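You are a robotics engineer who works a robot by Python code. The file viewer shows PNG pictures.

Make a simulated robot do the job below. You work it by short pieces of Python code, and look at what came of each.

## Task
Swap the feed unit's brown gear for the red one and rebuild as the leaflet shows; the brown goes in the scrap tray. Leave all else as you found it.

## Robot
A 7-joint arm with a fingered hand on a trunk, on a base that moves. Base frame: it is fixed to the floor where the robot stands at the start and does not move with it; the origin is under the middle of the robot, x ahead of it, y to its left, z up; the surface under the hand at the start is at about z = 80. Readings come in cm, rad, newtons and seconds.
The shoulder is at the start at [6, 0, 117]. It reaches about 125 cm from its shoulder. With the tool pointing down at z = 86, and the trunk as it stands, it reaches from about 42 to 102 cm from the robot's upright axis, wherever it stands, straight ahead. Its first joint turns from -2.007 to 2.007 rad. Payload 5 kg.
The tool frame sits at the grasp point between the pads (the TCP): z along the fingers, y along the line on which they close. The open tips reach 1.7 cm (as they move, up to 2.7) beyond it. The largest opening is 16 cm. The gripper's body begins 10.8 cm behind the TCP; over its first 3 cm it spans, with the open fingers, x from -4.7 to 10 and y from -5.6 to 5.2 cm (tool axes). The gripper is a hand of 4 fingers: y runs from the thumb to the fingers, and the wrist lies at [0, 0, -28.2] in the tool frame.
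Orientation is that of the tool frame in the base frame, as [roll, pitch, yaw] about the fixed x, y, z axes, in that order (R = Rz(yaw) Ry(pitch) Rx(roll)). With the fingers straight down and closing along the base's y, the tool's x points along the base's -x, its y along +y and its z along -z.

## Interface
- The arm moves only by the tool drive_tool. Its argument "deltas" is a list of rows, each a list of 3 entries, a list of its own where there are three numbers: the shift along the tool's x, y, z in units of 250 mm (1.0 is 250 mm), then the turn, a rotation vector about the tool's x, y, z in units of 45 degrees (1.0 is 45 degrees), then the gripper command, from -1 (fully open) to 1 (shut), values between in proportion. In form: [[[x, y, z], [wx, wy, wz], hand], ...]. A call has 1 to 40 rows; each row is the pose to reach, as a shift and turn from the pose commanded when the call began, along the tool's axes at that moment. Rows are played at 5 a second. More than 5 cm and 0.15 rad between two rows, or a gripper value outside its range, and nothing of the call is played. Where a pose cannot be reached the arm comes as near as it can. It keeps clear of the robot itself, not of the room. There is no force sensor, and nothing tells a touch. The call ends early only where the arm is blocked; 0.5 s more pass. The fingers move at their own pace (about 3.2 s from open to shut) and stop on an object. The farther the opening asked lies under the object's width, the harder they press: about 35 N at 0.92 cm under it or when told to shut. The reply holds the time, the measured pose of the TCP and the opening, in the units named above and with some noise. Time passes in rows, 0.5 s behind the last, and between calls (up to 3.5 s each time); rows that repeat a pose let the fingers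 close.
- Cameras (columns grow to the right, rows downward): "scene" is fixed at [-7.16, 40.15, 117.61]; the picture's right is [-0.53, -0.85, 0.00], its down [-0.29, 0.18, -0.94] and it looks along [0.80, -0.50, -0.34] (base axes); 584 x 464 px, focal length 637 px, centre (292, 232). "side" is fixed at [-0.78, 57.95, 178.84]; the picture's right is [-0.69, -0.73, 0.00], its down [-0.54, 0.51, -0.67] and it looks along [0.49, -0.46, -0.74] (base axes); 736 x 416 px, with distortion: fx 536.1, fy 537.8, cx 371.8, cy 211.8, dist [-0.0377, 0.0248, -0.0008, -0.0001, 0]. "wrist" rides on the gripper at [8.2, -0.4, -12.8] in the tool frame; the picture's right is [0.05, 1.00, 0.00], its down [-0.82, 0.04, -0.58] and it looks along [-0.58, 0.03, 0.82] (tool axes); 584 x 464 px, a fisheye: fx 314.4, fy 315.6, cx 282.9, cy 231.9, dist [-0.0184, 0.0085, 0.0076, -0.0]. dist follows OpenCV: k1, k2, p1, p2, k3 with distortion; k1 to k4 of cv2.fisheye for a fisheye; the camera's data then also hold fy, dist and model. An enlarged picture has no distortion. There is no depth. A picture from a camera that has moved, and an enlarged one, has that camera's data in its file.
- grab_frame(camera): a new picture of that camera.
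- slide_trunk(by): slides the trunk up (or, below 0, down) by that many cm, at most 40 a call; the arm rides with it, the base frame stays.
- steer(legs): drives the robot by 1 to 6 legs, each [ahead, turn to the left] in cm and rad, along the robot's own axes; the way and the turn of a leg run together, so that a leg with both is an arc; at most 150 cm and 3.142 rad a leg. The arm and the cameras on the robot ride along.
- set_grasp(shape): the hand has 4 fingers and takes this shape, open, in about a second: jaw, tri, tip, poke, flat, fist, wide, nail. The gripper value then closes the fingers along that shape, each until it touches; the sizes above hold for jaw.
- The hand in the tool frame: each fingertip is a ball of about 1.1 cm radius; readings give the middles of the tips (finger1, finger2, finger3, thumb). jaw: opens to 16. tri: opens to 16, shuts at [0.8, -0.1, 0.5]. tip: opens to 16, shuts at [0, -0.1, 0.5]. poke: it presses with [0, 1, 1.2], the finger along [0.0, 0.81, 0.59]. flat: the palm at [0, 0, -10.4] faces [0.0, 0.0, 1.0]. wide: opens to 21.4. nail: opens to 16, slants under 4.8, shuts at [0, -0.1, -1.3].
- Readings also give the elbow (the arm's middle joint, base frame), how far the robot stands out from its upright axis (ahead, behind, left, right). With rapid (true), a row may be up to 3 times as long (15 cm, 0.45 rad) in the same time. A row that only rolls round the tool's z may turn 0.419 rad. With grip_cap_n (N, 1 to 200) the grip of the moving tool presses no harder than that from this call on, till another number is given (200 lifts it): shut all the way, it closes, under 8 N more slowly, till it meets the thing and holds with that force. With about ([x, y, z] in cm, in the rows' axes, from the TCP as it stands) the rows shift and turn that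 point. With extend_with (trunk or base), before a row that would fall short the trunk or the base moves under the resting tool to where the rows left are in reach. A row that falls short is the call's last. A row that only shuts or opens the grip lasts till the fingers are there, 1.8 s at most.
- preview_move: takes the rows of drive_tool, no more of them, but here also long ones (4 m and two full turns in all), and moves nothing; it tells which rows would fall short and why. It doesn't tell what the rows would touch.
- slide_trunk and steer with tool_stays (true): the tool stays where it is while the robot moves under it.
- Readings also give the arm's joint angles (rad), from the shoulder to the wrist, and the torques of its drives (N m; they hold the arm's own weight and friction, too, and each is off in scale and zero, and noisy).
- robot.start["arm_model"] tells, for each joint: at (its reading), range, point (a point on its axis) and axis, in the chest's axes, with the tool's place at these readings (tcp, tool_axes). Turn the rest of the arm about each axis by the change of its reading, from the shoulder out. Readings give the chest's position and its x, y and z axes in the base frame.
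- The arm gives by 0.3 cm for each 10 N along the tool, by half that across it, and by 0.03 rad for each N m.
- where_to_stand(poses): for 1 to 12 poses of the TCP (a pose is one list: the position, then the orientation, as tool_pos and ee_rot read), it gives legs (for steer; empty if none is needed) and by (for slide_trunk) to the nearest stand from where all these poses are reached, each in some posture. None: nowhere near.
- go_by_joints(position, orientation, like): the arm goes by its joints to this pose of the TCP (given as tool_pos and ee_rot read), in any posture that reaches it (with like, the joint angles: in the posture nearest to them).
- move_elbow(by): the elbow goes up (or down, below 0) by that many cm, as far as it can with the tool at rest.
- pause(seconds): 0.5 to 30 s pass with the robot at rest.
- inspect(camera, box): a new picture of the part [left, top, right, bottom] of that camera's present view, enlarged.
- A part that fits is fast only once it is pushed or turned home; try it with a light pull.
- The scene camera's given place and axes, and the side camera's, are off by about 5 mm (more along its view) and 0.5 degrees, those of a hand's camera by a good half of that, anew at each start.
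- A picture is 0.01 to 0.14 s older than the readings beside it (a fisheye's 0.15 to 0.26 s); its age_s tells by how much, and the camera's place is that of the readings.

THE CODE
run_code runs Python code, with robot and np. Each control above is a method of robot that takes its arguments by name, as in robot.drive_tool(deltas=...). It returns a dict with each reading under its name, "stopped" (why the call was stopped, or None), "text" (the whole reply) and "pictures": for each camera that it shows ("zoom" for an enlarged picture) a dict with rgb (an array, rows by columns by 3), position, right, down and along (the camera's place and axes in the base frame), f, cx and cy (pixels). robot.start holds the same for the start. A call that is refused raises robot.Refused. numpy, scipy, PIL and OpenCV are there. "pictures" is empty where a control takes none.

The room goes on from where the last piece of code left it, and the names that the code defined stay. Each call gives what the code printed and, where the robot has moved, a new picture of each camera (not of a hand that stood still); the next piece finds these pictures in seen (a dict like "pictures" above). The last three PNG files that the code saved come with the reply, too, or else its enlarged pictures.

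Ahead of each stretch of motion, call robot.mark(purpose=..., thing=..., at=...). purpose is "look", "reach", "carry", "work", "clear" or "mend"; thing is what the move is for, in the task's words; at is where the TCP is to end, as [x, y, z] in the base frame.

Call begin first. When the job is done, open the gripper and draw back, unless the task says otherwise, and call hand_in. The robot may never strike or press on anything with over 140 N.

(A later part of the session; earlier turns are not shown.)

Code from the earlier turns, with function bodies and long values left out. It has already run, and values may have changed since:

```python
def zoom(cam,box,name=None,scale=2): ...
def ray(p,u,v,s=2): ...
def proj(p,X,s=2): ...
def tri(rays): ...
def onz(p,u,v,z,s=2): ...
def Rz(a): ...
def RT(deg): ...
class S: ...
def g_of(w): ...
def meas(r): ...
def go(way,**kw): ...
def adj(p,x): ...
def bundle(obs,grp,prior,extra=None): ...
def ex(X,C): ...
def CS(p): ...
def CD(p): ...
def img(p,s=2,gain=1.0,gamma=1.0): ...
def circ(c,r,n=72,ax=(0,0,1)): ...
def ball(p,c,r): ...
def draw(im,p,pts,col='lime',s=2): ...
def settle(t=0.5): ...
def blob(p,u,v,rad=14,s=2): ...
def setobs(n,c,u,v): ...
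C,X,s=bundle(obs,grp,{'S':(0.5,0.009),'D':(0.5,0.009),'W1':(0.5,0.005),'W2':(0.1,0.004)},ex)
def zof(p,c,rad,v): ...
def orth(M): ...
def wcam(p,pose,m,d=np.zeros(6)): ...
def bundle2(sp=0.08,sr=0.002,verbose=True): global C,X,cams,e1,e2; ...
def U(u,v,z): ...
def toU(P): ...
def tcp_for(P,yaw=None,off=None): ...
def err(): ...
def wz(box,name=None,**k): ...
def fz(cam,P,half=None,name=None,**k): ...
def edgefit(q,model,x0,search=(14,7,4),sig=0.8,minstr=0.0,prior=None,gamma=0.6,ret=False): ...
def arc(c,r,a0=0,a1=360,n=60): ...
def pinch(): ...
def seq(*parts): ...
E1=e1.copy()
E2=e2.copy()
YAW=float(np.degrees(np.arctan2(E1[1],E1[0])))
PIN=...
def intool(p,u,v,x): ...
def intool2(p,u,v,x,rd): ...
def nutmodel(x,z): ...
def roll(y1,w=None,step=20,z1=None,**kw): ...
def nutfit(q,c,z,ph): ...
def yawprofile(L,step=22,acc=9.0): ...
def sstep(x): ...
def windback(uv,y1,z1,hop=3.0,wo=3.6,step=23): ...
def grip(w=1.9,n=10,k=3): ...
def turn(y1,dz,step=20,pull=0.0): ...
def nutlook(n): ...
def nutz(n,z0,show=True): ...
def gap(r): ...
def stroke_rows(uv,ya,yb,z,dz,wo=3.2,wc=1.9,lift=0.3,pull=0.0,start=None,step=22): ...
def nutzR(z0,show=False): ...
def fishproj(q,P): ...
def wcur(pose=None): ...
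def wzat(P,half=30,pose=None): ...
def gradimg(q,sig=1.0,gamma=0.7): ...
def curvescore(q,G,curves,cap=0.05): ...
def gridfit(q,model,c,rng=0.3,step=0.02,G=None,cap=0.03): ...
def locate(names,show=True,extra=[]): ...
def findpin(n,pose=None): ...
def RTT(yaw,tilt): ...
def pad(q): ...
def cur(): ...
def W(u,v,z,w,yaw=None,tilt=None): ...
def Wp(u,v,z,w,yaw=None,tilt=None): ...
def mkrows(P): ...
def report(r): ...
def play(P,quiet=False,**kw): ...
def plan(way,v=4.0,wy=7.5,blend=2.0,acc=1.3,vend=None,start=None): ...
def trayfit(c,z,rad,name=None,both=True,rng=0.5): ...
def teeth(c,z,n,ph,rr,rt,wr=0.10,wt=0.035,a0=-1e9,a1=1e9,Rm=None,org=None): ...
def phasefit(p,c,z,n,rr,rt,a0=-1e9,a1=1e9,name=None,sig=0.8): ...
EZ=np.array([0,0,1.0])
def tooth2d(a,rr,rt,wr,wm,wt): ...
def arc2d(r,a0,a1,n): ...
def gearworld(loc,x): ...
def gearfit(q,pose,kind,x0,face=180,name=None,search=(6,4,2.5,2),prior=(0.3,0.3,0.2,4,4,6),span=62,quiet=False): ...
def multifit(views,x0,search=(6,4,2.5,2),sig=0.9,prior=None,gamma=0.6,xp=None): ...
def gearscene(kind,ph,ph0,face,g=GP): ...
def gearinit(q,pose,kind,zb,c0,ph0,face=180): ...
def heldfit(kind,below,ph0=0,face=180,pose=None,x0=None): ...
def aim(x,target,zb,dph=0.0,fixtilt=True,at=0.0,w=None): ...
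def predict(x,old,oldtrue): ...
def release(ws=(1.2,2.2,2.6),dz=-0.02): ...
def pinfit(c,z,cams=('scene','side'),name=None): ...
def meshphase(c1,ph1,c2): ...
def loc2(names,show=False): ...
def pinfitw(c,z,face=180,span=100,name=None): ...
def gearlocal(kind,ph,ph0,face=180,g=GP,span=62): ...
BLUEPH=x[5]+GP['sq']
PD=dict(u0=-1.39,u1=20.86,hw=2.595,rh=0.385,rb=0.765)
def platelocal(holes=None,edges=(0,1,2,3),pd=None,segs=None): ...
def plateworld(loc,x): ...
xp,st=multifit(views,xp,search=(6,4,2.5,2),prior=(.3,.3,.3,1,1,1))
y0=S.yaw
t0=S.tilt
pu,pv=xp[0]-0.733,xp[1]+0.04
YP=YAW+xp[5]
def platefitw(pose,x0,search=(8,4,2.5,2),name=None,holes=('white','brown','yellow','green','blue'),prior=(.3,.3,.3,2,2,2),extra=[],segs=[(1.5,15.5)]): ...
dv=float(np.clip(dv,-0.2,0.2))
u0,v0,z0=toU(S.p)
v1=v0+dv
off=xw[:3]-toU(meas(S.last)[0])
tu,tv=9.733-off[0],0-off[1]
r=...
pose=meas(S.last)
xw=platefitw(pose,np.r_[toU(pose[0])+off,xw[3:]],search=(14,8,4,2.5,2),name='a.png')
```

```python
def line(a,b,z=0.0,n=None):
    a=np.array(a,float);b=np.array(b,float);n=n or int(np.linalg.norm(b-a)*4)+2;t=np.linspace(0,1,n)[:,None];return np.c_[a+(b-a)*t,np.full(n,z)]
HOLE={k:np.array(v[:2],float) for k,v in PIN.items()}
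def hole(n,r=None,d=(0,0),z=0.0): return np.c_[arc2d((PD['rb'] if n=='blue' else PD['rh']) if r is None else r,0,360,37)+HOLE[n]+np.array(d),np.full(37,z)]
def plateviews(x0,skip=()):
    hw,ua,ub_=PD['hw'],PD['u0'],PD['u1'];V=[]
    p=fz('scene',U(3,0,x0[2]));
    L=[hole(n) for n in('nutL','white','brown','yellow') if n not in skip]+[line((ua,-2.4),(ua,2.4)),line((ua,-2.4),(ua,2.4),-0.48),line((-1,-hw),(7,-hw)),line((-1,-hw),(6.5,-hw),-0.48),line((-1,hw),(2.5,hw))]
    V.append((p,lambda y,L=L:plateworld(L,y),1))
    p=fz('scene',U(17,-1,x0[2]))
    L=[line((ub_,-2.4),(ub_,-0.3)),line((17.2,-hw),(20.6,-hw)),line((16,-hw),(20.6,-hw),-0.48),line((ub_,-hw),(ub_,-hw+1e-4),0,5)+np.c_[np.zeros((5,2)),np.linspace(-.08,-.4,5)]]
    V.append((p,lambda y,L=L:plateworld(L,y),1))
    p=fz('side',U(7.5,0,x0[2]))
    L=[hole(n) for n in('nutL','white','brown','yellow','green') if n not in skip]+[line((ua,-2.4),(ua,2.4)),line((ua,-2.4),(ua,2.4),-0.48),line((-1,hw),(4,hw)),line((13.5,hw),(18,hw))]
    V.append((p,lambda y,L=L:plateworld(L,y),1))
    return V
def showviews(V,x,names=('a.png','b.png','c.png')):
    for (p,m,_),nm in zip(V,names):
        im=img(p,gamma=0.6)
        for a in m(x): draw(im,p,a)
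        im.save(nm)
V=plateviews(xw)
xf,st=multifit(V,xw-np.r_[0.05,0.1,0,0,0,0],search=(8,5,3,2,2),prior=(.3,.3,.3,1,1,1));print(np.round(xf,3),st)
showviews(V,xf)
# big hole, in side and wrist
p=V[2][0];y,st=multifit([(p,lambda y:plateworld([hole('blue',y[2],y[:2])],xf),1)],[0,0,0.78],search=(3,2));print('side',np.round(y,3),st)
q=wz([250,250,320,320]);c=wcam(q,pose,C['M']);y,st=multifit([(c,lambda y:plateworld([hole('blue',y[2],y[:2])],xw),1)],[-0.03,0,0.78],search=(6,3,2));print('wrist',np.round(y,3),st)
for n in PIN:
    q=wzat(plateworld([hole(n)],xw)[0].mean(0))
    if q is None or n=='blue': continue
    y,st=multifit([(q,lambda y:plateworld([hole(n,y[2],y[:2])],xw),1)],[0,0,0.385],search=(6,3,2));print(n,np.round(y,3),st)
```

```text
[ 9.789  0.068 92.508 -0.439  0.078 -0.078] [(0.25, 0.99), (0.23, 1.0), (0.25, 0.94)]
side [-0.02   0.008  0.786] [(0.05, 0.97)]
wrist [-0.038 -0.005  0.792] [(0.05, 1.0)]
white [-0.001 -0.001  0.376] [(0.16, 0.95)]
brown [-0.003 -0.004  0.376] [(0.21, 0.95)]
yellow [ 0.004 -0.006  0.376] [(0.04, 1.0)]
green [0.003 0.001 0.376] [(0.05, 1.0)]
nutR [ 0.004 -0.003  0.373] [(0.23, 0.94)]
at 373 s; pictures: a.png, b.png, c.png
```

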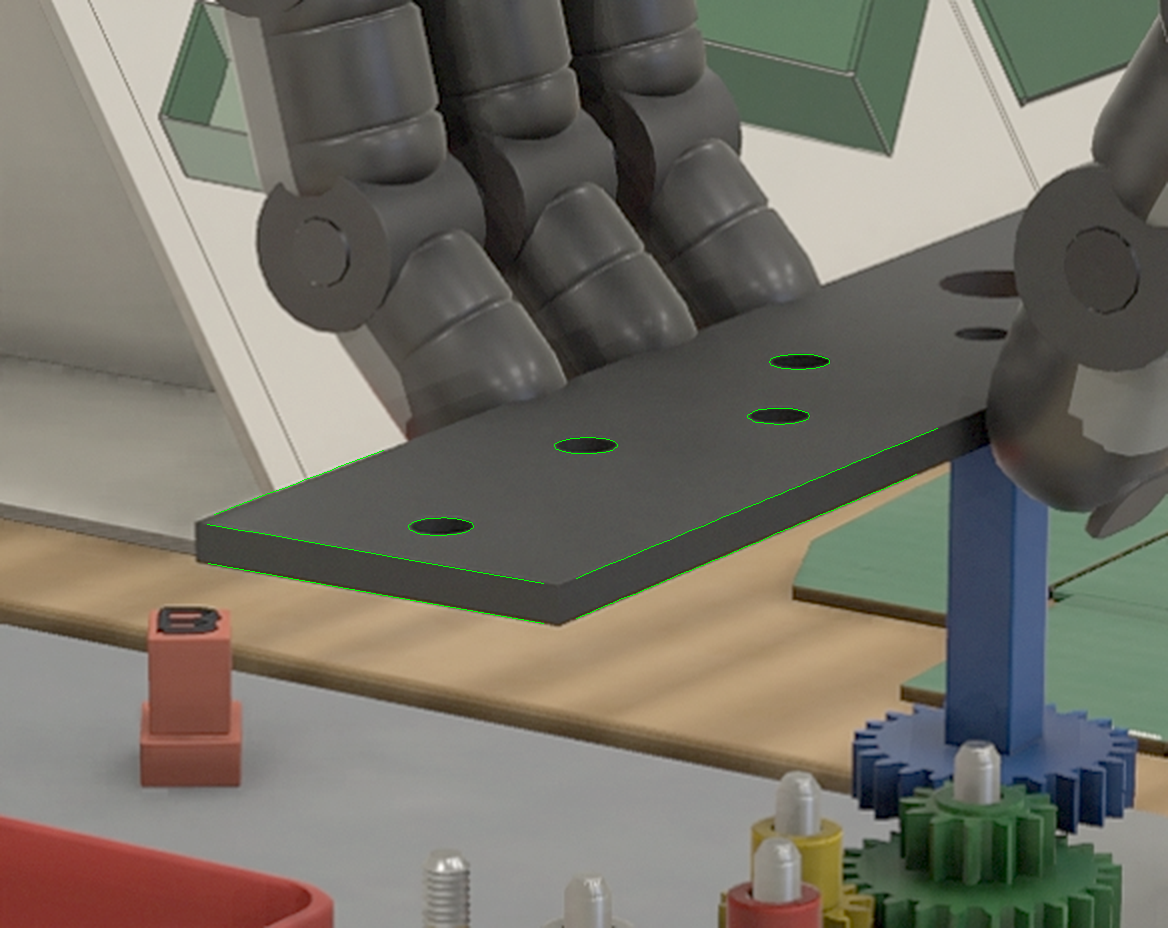

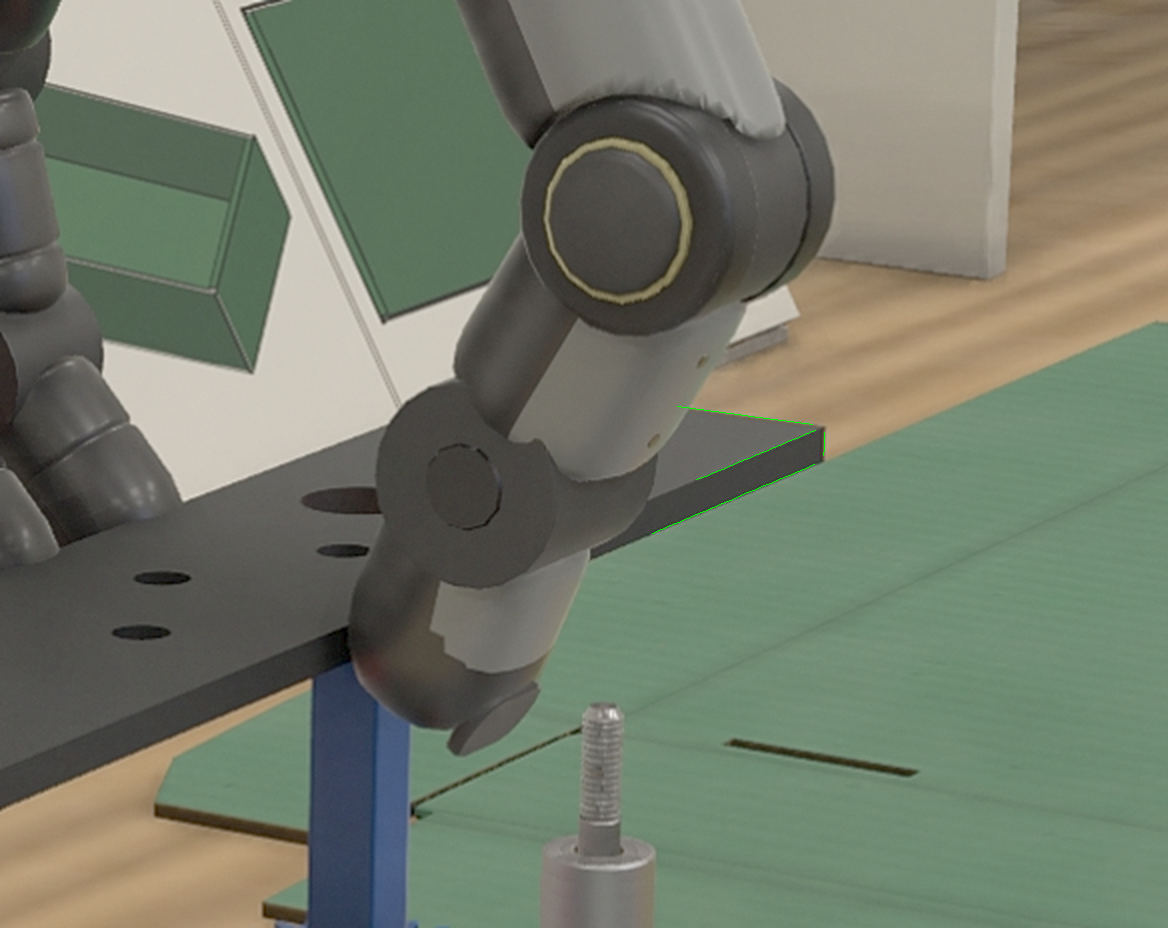

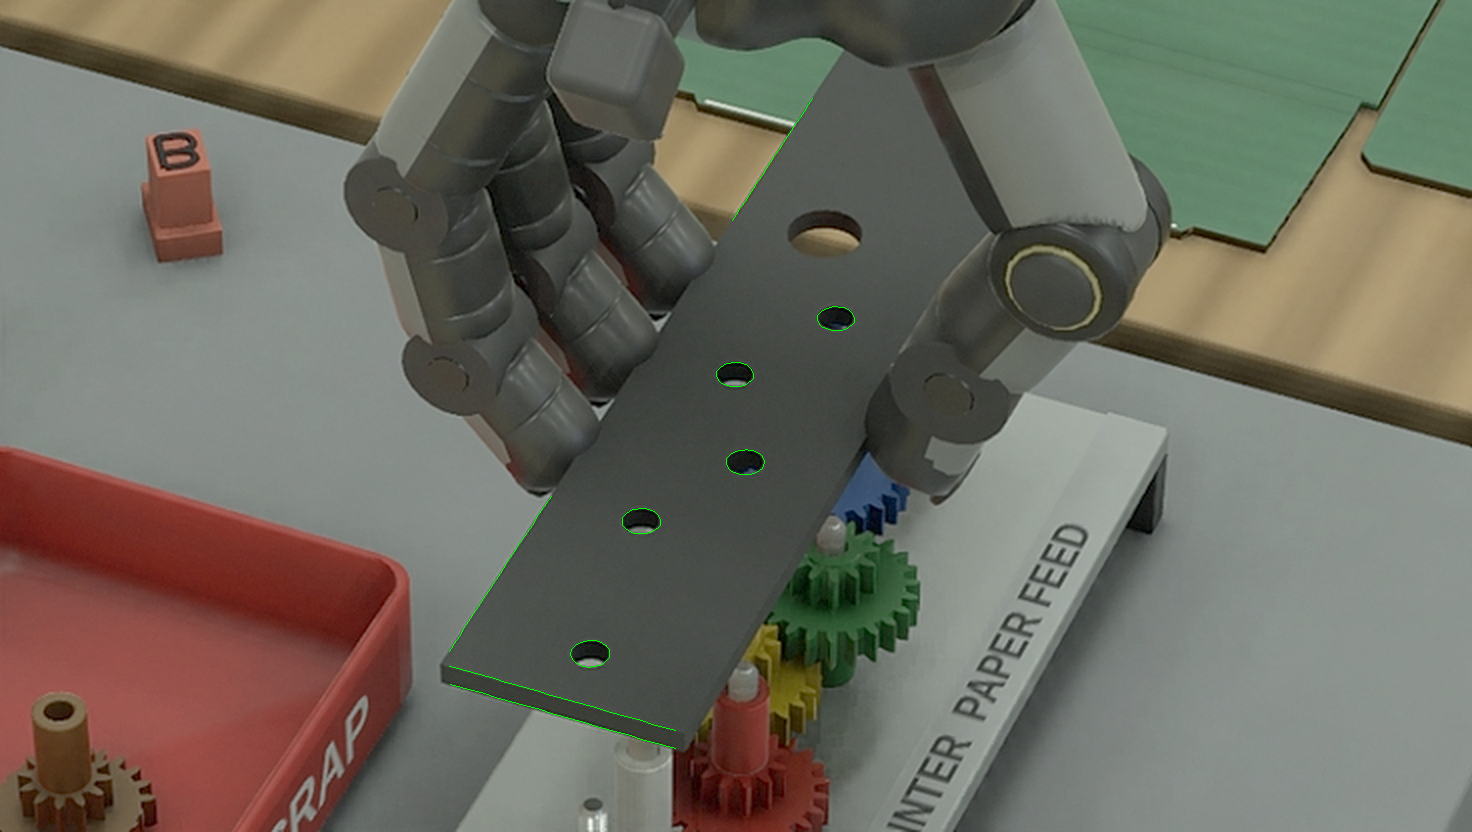

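```python
HOLE['blue']=np.array([13.822,0.622]);PD['rb']=0.79;PD['rh']=0.378
def platelocal(holes=None,edges=(0,1,2,3),pd=None,segs=None):
    out=[hole(n) for n in (PIN if holes is None else holes)];hw=PD['hw']
    for a,b in (segs or [(PD['u0']+.3,PD['u1']-.3)]):
        if 0 in edges: out.append(line((a,-hw),(b,-hw)))
        if 1 in edges: out.append(line((a,hw),(b,hw)))
    if 2 in edges: out.append(line((PD['u0'],-2.3),(PD['u0'],2.3)))
    if 3 in edges: out.append(line((PD['u1'],-2.3),(PD['u1'],2.3)))
    return out
u0,v0,z0=toU(S.p);TILT=-0.4
d=np.array([9.76,0,91.22])-xf[:3]
r=go([W(u0+d[0],v0+d[1],z0-0.4,4.2,YAW+0.08),W(u0+d[0],v0+d[1],z0+d[2],4.2,YAW+0.08)],v=0.6,acc=0.3,blend=0.1);settle()
V=plateviews(xf+np.r_[d,0,0,0])
xf,st=multifit(V,xf+np.r_[d,0.4,0,0.08],search=(8,5,3,2,2),prior=(.3,.3,.3,1,1,1));print(np.round(xf,3),st)
pose=meas(S.last);xw=platefitw(pose,np.r_[toU(pose[0])+off,xf[3:]],search=(14,8,4,2.5,2));print('tcp',toU(pose[0]))
q=wz([250,250,320,320],'a.png',gamma=0.6)
p=fz('side',U(13.8,0.6,91),half=30,name='b.png',gamma=0.6)
p=fz('scene',U(13.8,0.6,90),name='c.png',gamma=0.6)
```

```text
t 373.9 cmd uvz [ 8.896 -0.14  91.312] yaw 0.1 tilt -0.4 w 4.2 | read-cmd [-0.078  0.012  0.068] rot [ 0.     0.005 -0.002] grip 4.89 tips [0.11, 3.46, 0.54] [-0.01, -3.42, 0.33] tau -37.17 -11.39 None
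t 374.4 cmd uvz [ 8.896 -0.14  91.312] yaw 0.1 tilt -0.4 w 4.2 | read-cmd [-0.083  0.026  0.088] rot [ 0.     0.005 -0.002] grip 4.89 tips [0.11, 3.46, 0.54] [-0.01, -3.42, 0.33] tau -38.24 -12.49 None
[ 9.667 -0.111 91.098 -0.432  0.084 -0.067] [(0.25, 1.0), (0.25, 1.0), (0.25, 0.96)]
  plate [ 9.618 -0.074 91.221 -0.896  0.414  0.013] [(0.23, 0.93), (0.12, 1.0)]
tcp [ 8.813 -0.115 91.4  ]
at 374 s; pictures: scene, wrist, side, a.png, b.png, c.png
```

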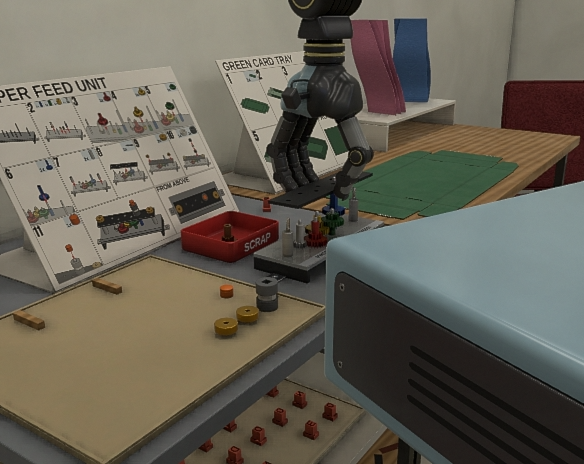

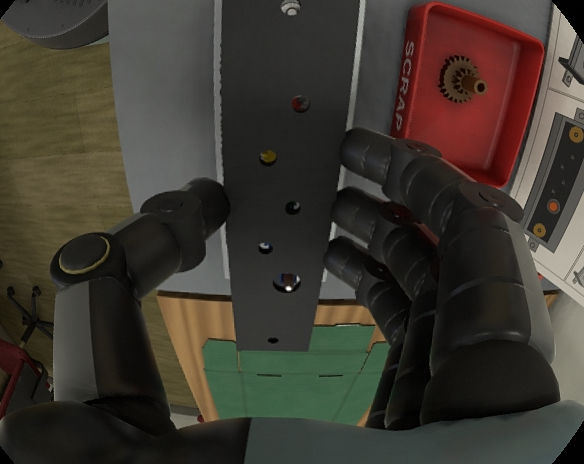

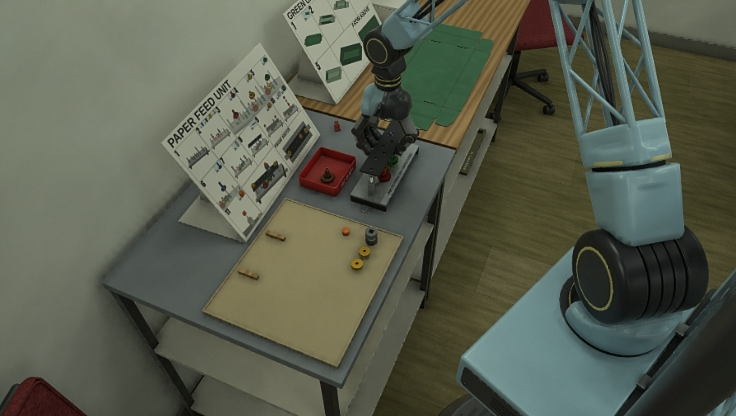

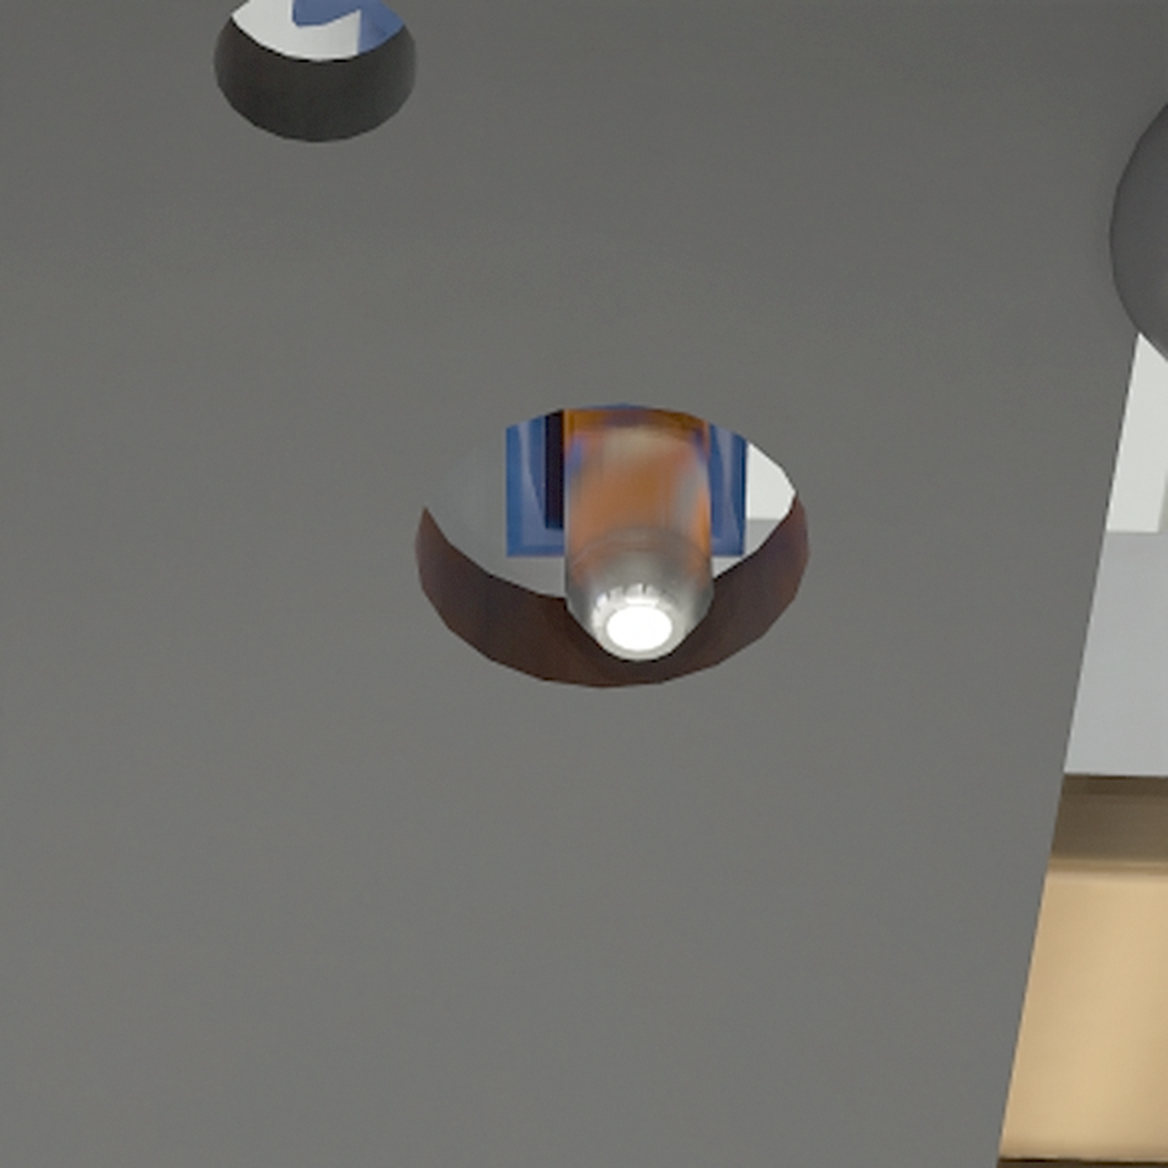

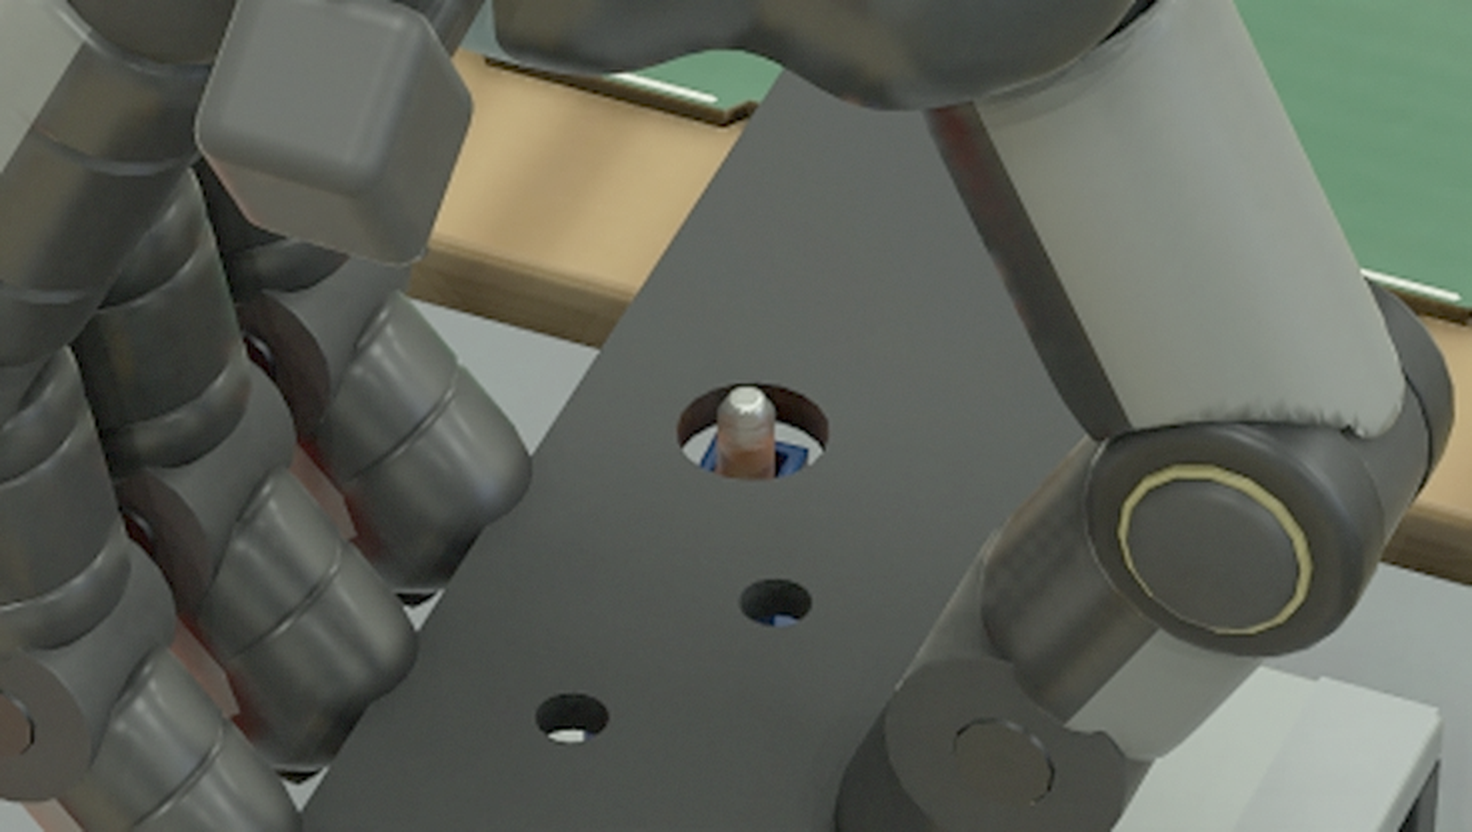

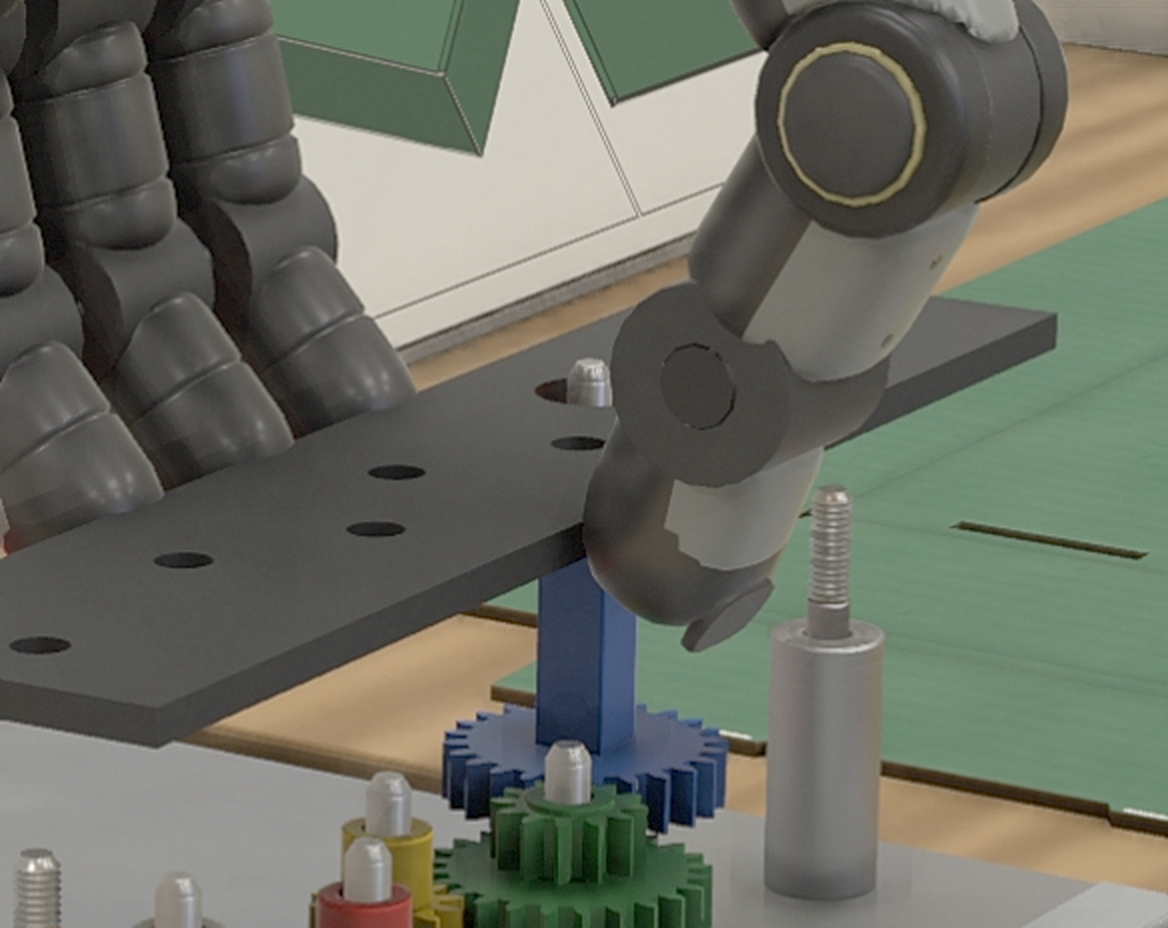

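```python
def shaftlook(zs=90.56,name='a.png'):
    pose=meas(S.last);xw_=platefitw(pose,np.r_[toU(pose[0])+off,xw[3:]],search=(14,8,4,2.5,2),holes=('white','brown','yellow','green'))
    # true hand pose from the plate seen by the fixed cameras
    hw_=plateworld([hole('blue')],xw_)[0][:-1].mean(0);hf=plateworld([hole('blue')],xf)[0][:-1].mean(0)
    q=wz([250,250,320,320]);c=wcam(q,(pose[0]+hf-hw_,pose[1]),C['M']);xs=xw_.copy();xs[:3]+=toU(hf)-toU(hw_)
    t=np.radians(BLUEPH);Rm=np.array([[np.cos(t),-np.sin(t)],[np.sin(t),np.cos(t)]])
    def m(y):
        h=y[2];L=[line((0.0,h),(0.45,h),n=10),line((-0.0,-h),(0.45,-h),n=10),line((h,-0.48),(h,-0.3),n=8),line((h,0.4),(h,0.5),n=4)]
        return [np.array([U(*(Rm@a[:2]+y[:2]),zs) for a in l]) for l in L]
    y,st=multifit([(c,m,1)],[13.85,0.6,0.51],search=(14,8,4,2.5),prior=(.2,.2,.01),sig=1.2)
    pm=lambda y:[arc(U(y[0],y[1],91.429),0.124,n=37)]
    s,t0=gridfit(c,pm,PIN['blue'],0.2,0.01,G=gradimg(c,1.3));yp,_=multifit([(c,pm,1)],t0,search=(3,2))
    im=img(c,gamma=0.6)
    for a in m(y)+pm(yp)+plateworld([hole('blue'),hole('blue',z=-0.48)],xs): draw(im,c,a)
    im.save(name);print('shaft',np.round(y,3),st,'pin',np.round(yp,3),'hole',toU(hf));return y,toU(hf)
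ys,hf=shaftlook()
```

```text
plate [ 9.617 -0.074 91.222 -0.904  0.418  0.015] [(0.24, 0.93), (0.12, 1.0)]
shaft [13.797  0.566  0.499] [(0.15, 0.97)] pin [13.841  0.61 ] hole [13.757  0.506 91.087]
at 374 s; pictures: a.png
```

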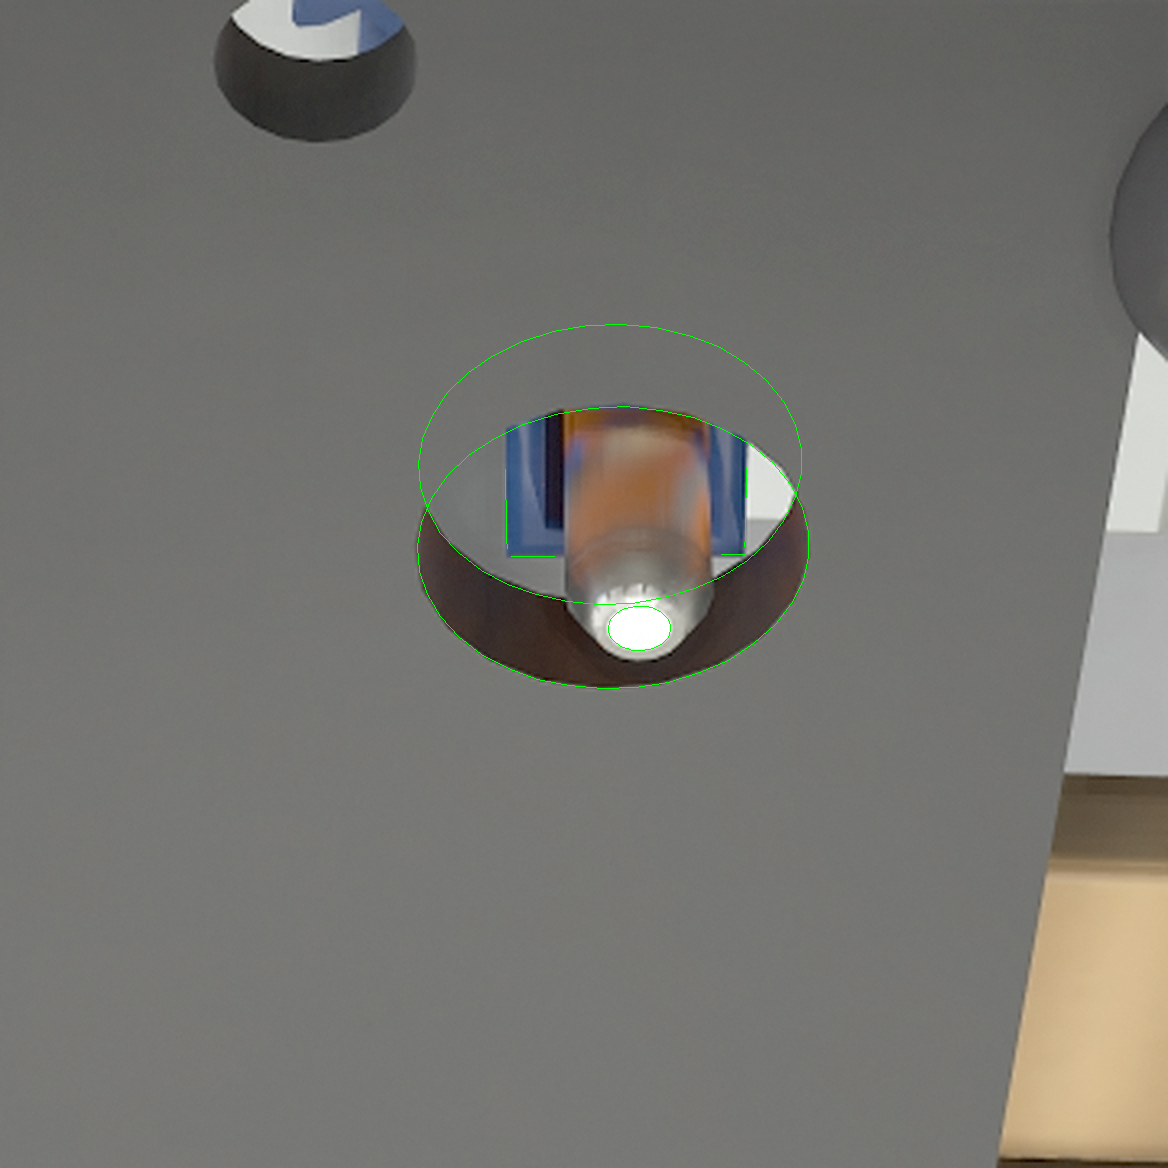

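```python
def plateupdate(d,skip=()):
    global xf,V
    V=plateviews(xf+np.r_[d,0,0,0],skip);xf,st=multifit(V,xf+np.r_[d,0,0,0],search=(8,5,3,2,2),prior=(.3,.3,.3,1,1,1));print('fixed',np.round(xf,3),st)
def nudge(du,dv,dz,n=1,dyaw=0.0,quiet=False):
    c0=cur();d=np.r_[du*E1+dv*E2+dz*EZ,dyaw,0,0]
    return play([c0+d*sstep((i+1)/n) for i in range(n)],quiet=quiet)
d=np.r_[ys[:2]+np.array([0.01,0.01])-hf[:2],0.0];print(d)
nudge(*d,n=1);settle();plateupdate(d);ys,hf=shaftlook()
```

```text
[0.05  0.069 0.   ]
t 374.7 cmd uvz [ 8.946 -0.071 91.312] yaw 0.1 tilt -0.4 w 4.2 | read-cmd [0.007 0.004 0.018] rot [ 0.001  0.003 -0.002] grip 4.89 tips [0.11, 3.46, 0.54] [-0.01, -3.42, 0.33] tau -37.94 -12.14 None
t 375.2 cmd uvz [ 8.946 -0.071 91.312] yaw 0.1 tilt -0.4 w 4.2 | read-cmd [-0.01  -0.01   0.018] rot [ 0.001  0.003 -0.002] grip 4.89 tips [0.11, 3.46, 0.54] [-0.01, -3.42, 0.33] tau -38.24 -12.92 None
fixed [ 9.76  -0.044 91.061 -0.409  0.076 -0.07 ] [(0.25, 1.0), (0.13, 1.0), (0.24, 0.96)]
  plate [ 9.741 -0.039 91.153 -0.812  0.42   0.015] [(0.23, 0.94), (0.12, 1.0)]
shaft [13.992  0.571  0.5  ] [(0.22, 0.71)] pin [13.841  0.604] hole [13.85   0.573 91.051]
at 375 s; pictures: scene, wrist, side, a.png
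```

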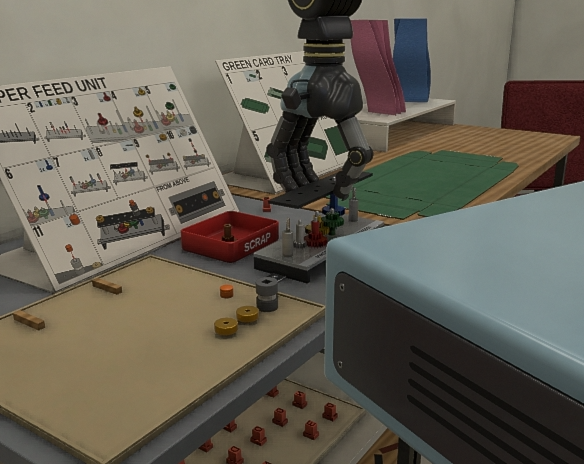

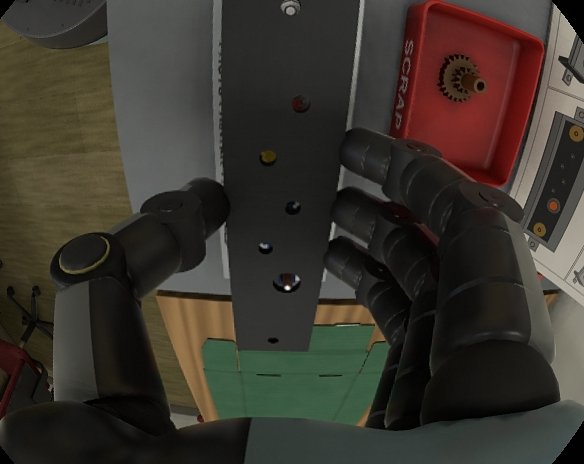

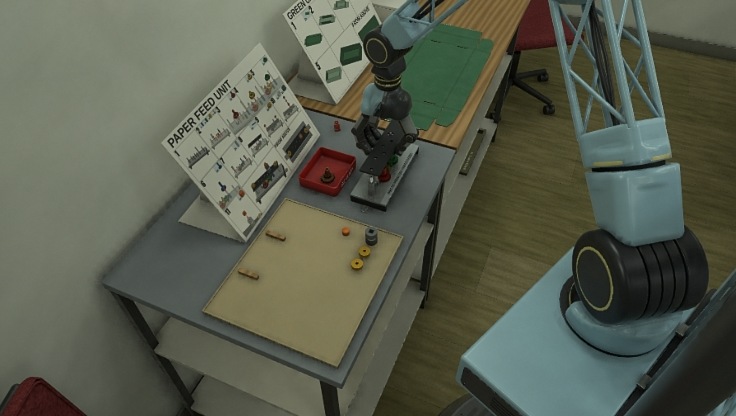

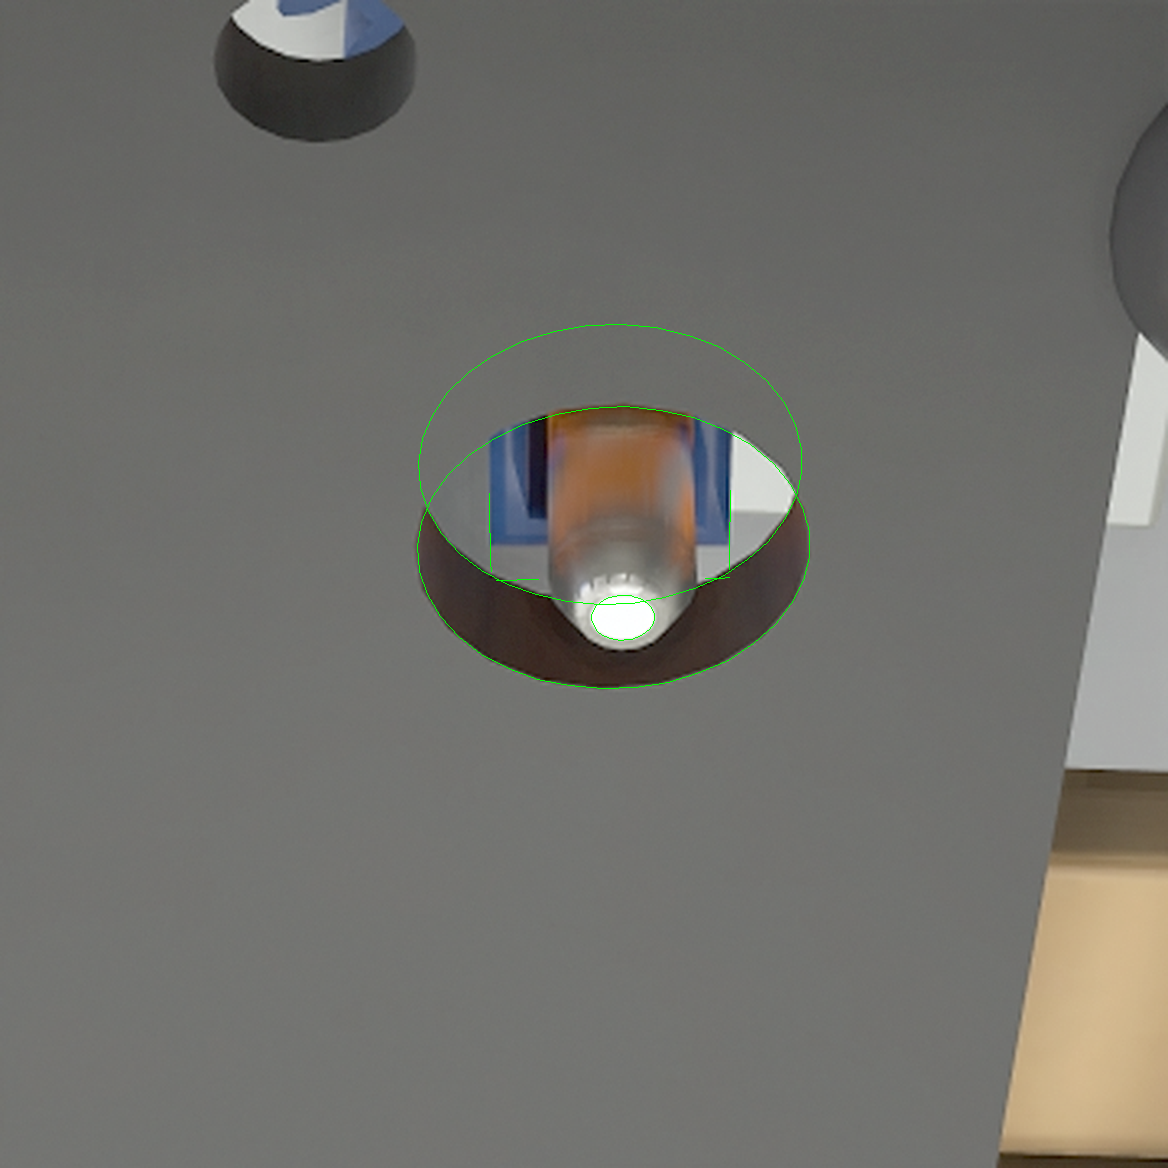

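```python
d=np.r_[-0.02,0,-0.5];nudge(*d,n=3);settle();plateupdate(d)
pose=meas(S.last);xw2=platefitw(pose,np.r_[toU(pose[0])+off,xw[3:]],holes=('white','brown','yellow','green'));print(xw2[:3]-toU(pose[0]),off)
q=wz([250,250,320,320],'a.png',gamma=0.6)
p=fz('scene',U(13.8,0.6,89),name='c.png',gamma=0.6)
```

```text
t 376.1 cmd uvz [ 8.926 -0.071 90.812] yaw 0.1 tilt -0.4 w 4.2 | read-cmd [-0.145 -0.041 -0.112] rot [ 0.     0.005 -0.002] grip 4.89 tips [0.11, 3.46, 0.54] [-0.01, -3.42, 0.33] tau -40.31 -10.51 None
t 376.6 cmd uvz [ 8.926 -0.071 90.812] yaw 0.1 tilt -0.4 w 4.2 | read-cmd [-0.131 -0.036 -0.092] rot [ 0.     0.005 -0.002] grip 4.89 tips [0.11, 3.46, 0.54] [-0.01, -3.42, 0.33] tau -37.99 -12.42 None
fixed [ 9.697 -0.086 90.485 -0.412  0.078 -0.069] [(0.25, 0.98), (0.13, 0.98), (0.24, 0.95)]
  plate [ 9.601 -0.066 90.54  -0.876  0.41   0.016] [(0.23, 0.96), (0.12, 1.0)]
[ 0.806  0.041 -0.18 ] [ 0.808  0.043 -0.189]
at 377 s; pictures: scene, wrist, side, a.png, c.png
```

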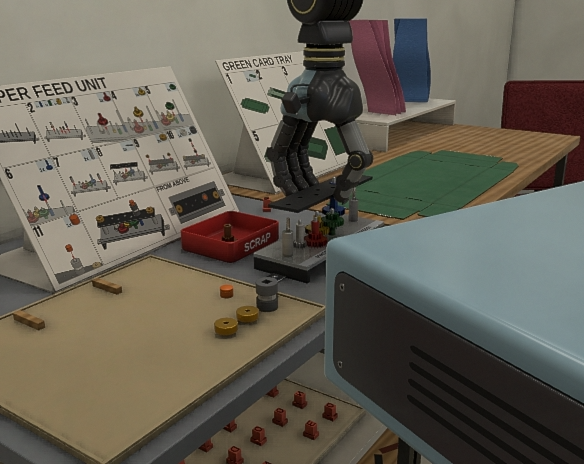

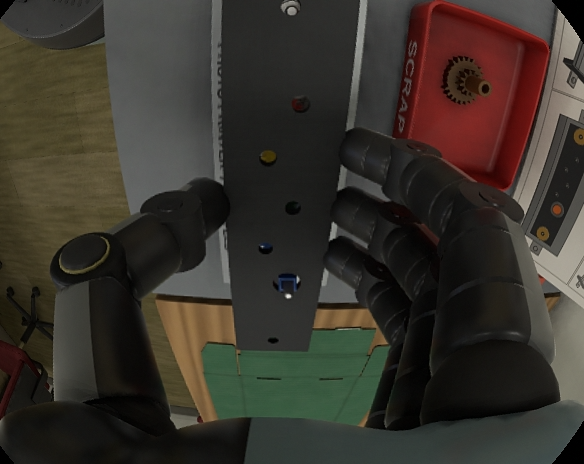

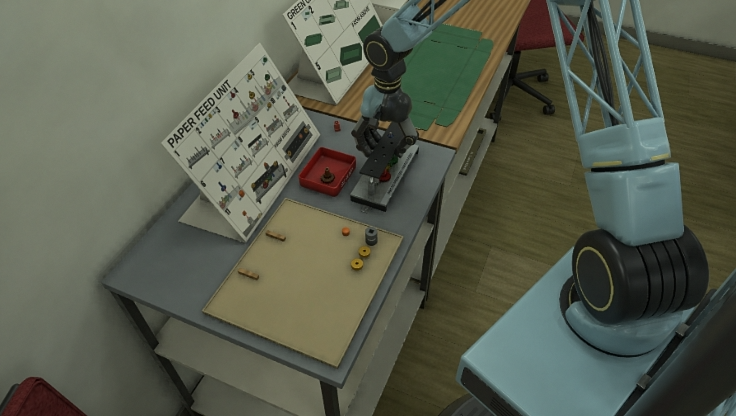

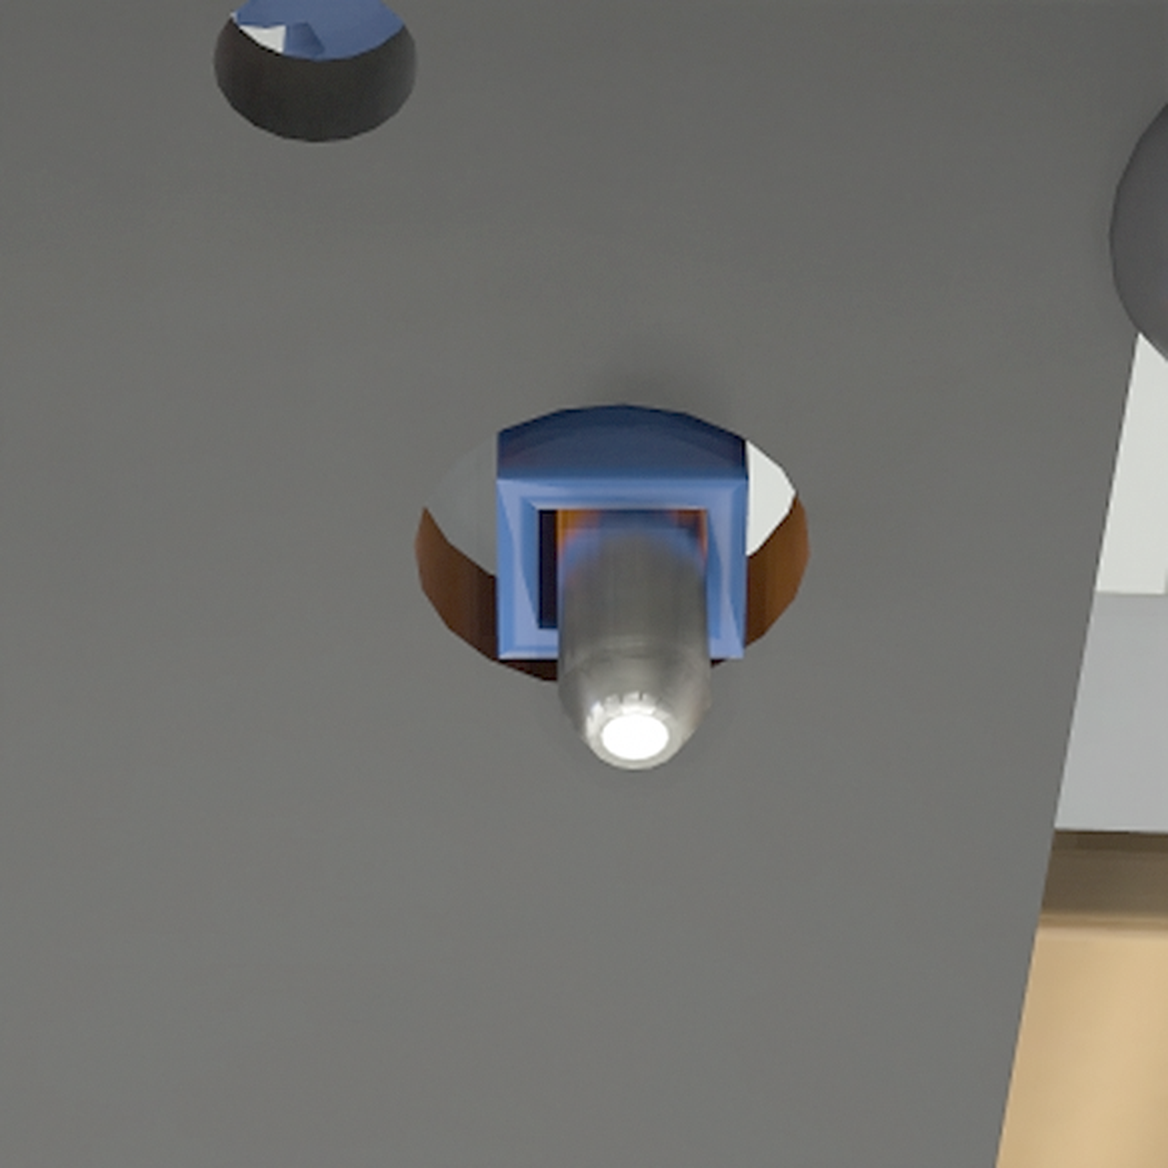

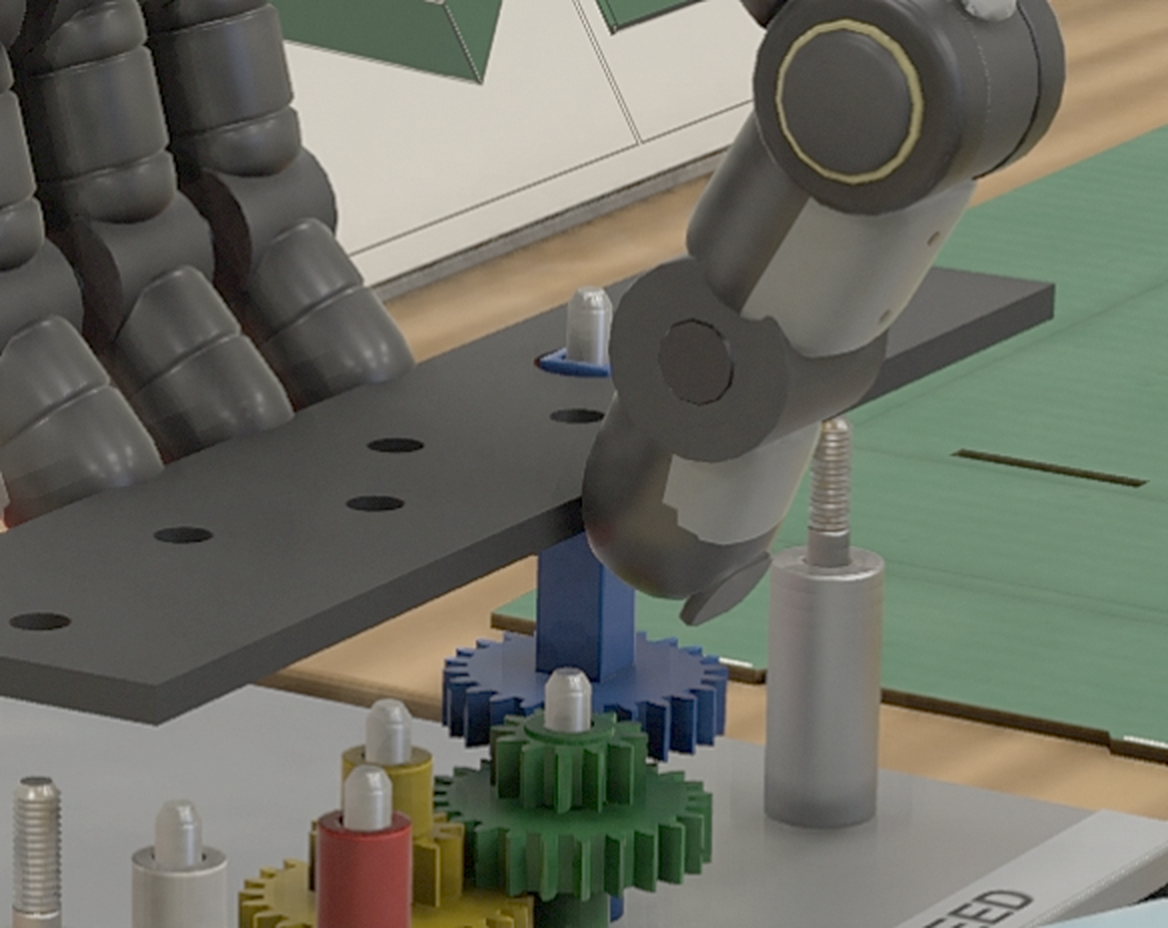

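```python
d=np.r_[9.733,0,89.12]-xf[:3];nudge(d[0],d[1],d[2],n=4,dyaw=0.05);settle();plateupdate(d)
e=xf[:2]-np.r_[9.733,0];print(e)
if np.abs(e).max()<0.1 and abs(xf[5])<0.3:
    d=np.r_[9.733,0,88.3]-xf[:3];c0=cur();dd=np.r_[d[0]*E1+d[1]*E2,0,0,0];dz=np.r_[0,0,d[2],0,0,0]
    play([c0+dd+dz*f for f in(0.1,0.4,0.8,1.0)]);settle();plateupdate(d,skip=('nutL',))
pose=meas(S.last);xw2=platefitw(pose,np.r_[toU(pose[0])+off,xw[3:]],holes=('white','brown','yellow','green'));print(xw2[:3]-toU(pose[0]),off)
showviews(V,xf)
```

```text
t 377.9 cmd uvz [ 8.962  0.015 89.447] yaw 0.1 tilt -0.4 w 4.2 | read-cmd [-0.04   0.074  0.073] rot [ 0.001  0.003 -0.003] grip 4.89 tips [0.11, 3.46, 0.54] [-0.01, -3.42, 0.33] tau -37.5 -12.51 None
t 378.4 cmd uvz [ 8.962  0.015 89.447] yaw 0.1 tilt -0.4 w 4.2 | read-cmd [-0.031  0.07   0.073] rot [ 0.001  0.003 -0.003] grip 4.89 tips [0.11, 3.46, 0.54] [-0.01, -3.42, 0.33] tau -37.57 -10.71 None
fixed [ 9.791  0.082 89.175 -0.401  0.075 -0.073] [(0.25, 0.99), (0.25, 1.0), (0.25, 0.96)]
[0.058 0.082]
t 379.6 cmd uvz [ 8.904 -0.067 88.571] yaw 0.1 tilt -0.4 w 4.2 | read-cmd [0.098 0.013 0.039] rot [ 0.     0.005 -0.003] grip 4.75 tips [-0.03, 3.48, 0.54] [0.05, -3.64, 0.36] tau -38.5 -10.64 None
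t 380.1 cmd uvz [ 8.904 -0.067 88.571] yaw 0.1 tilt -0.4 w 4.2 | read-cmd [0.098 0.013 0.039] rot [ 0.001  0.003 -0.003] grip 4.75 tips [-0.03, 3.48, 0.54] [0.05, -3.64, 0.36] tau -38.88 -11.09 None
fixed [ 9.782 -0.041 88.369  0.421  0.067 -0.018] [(0.25, 0.99), (0.23, 0.98), (0.24, 0.96)]
  plate [ 9.811 -0.072 88.392  0.042  0.432  0.093] [(0.24, 0.95), (0.11, 1.0)]
[ 0.809 -0.017 -0.218] [ 0.808  0.043 -0.189]
at 380 s; pictures: scene, wrist, side, a.png, b.png, c.png
```

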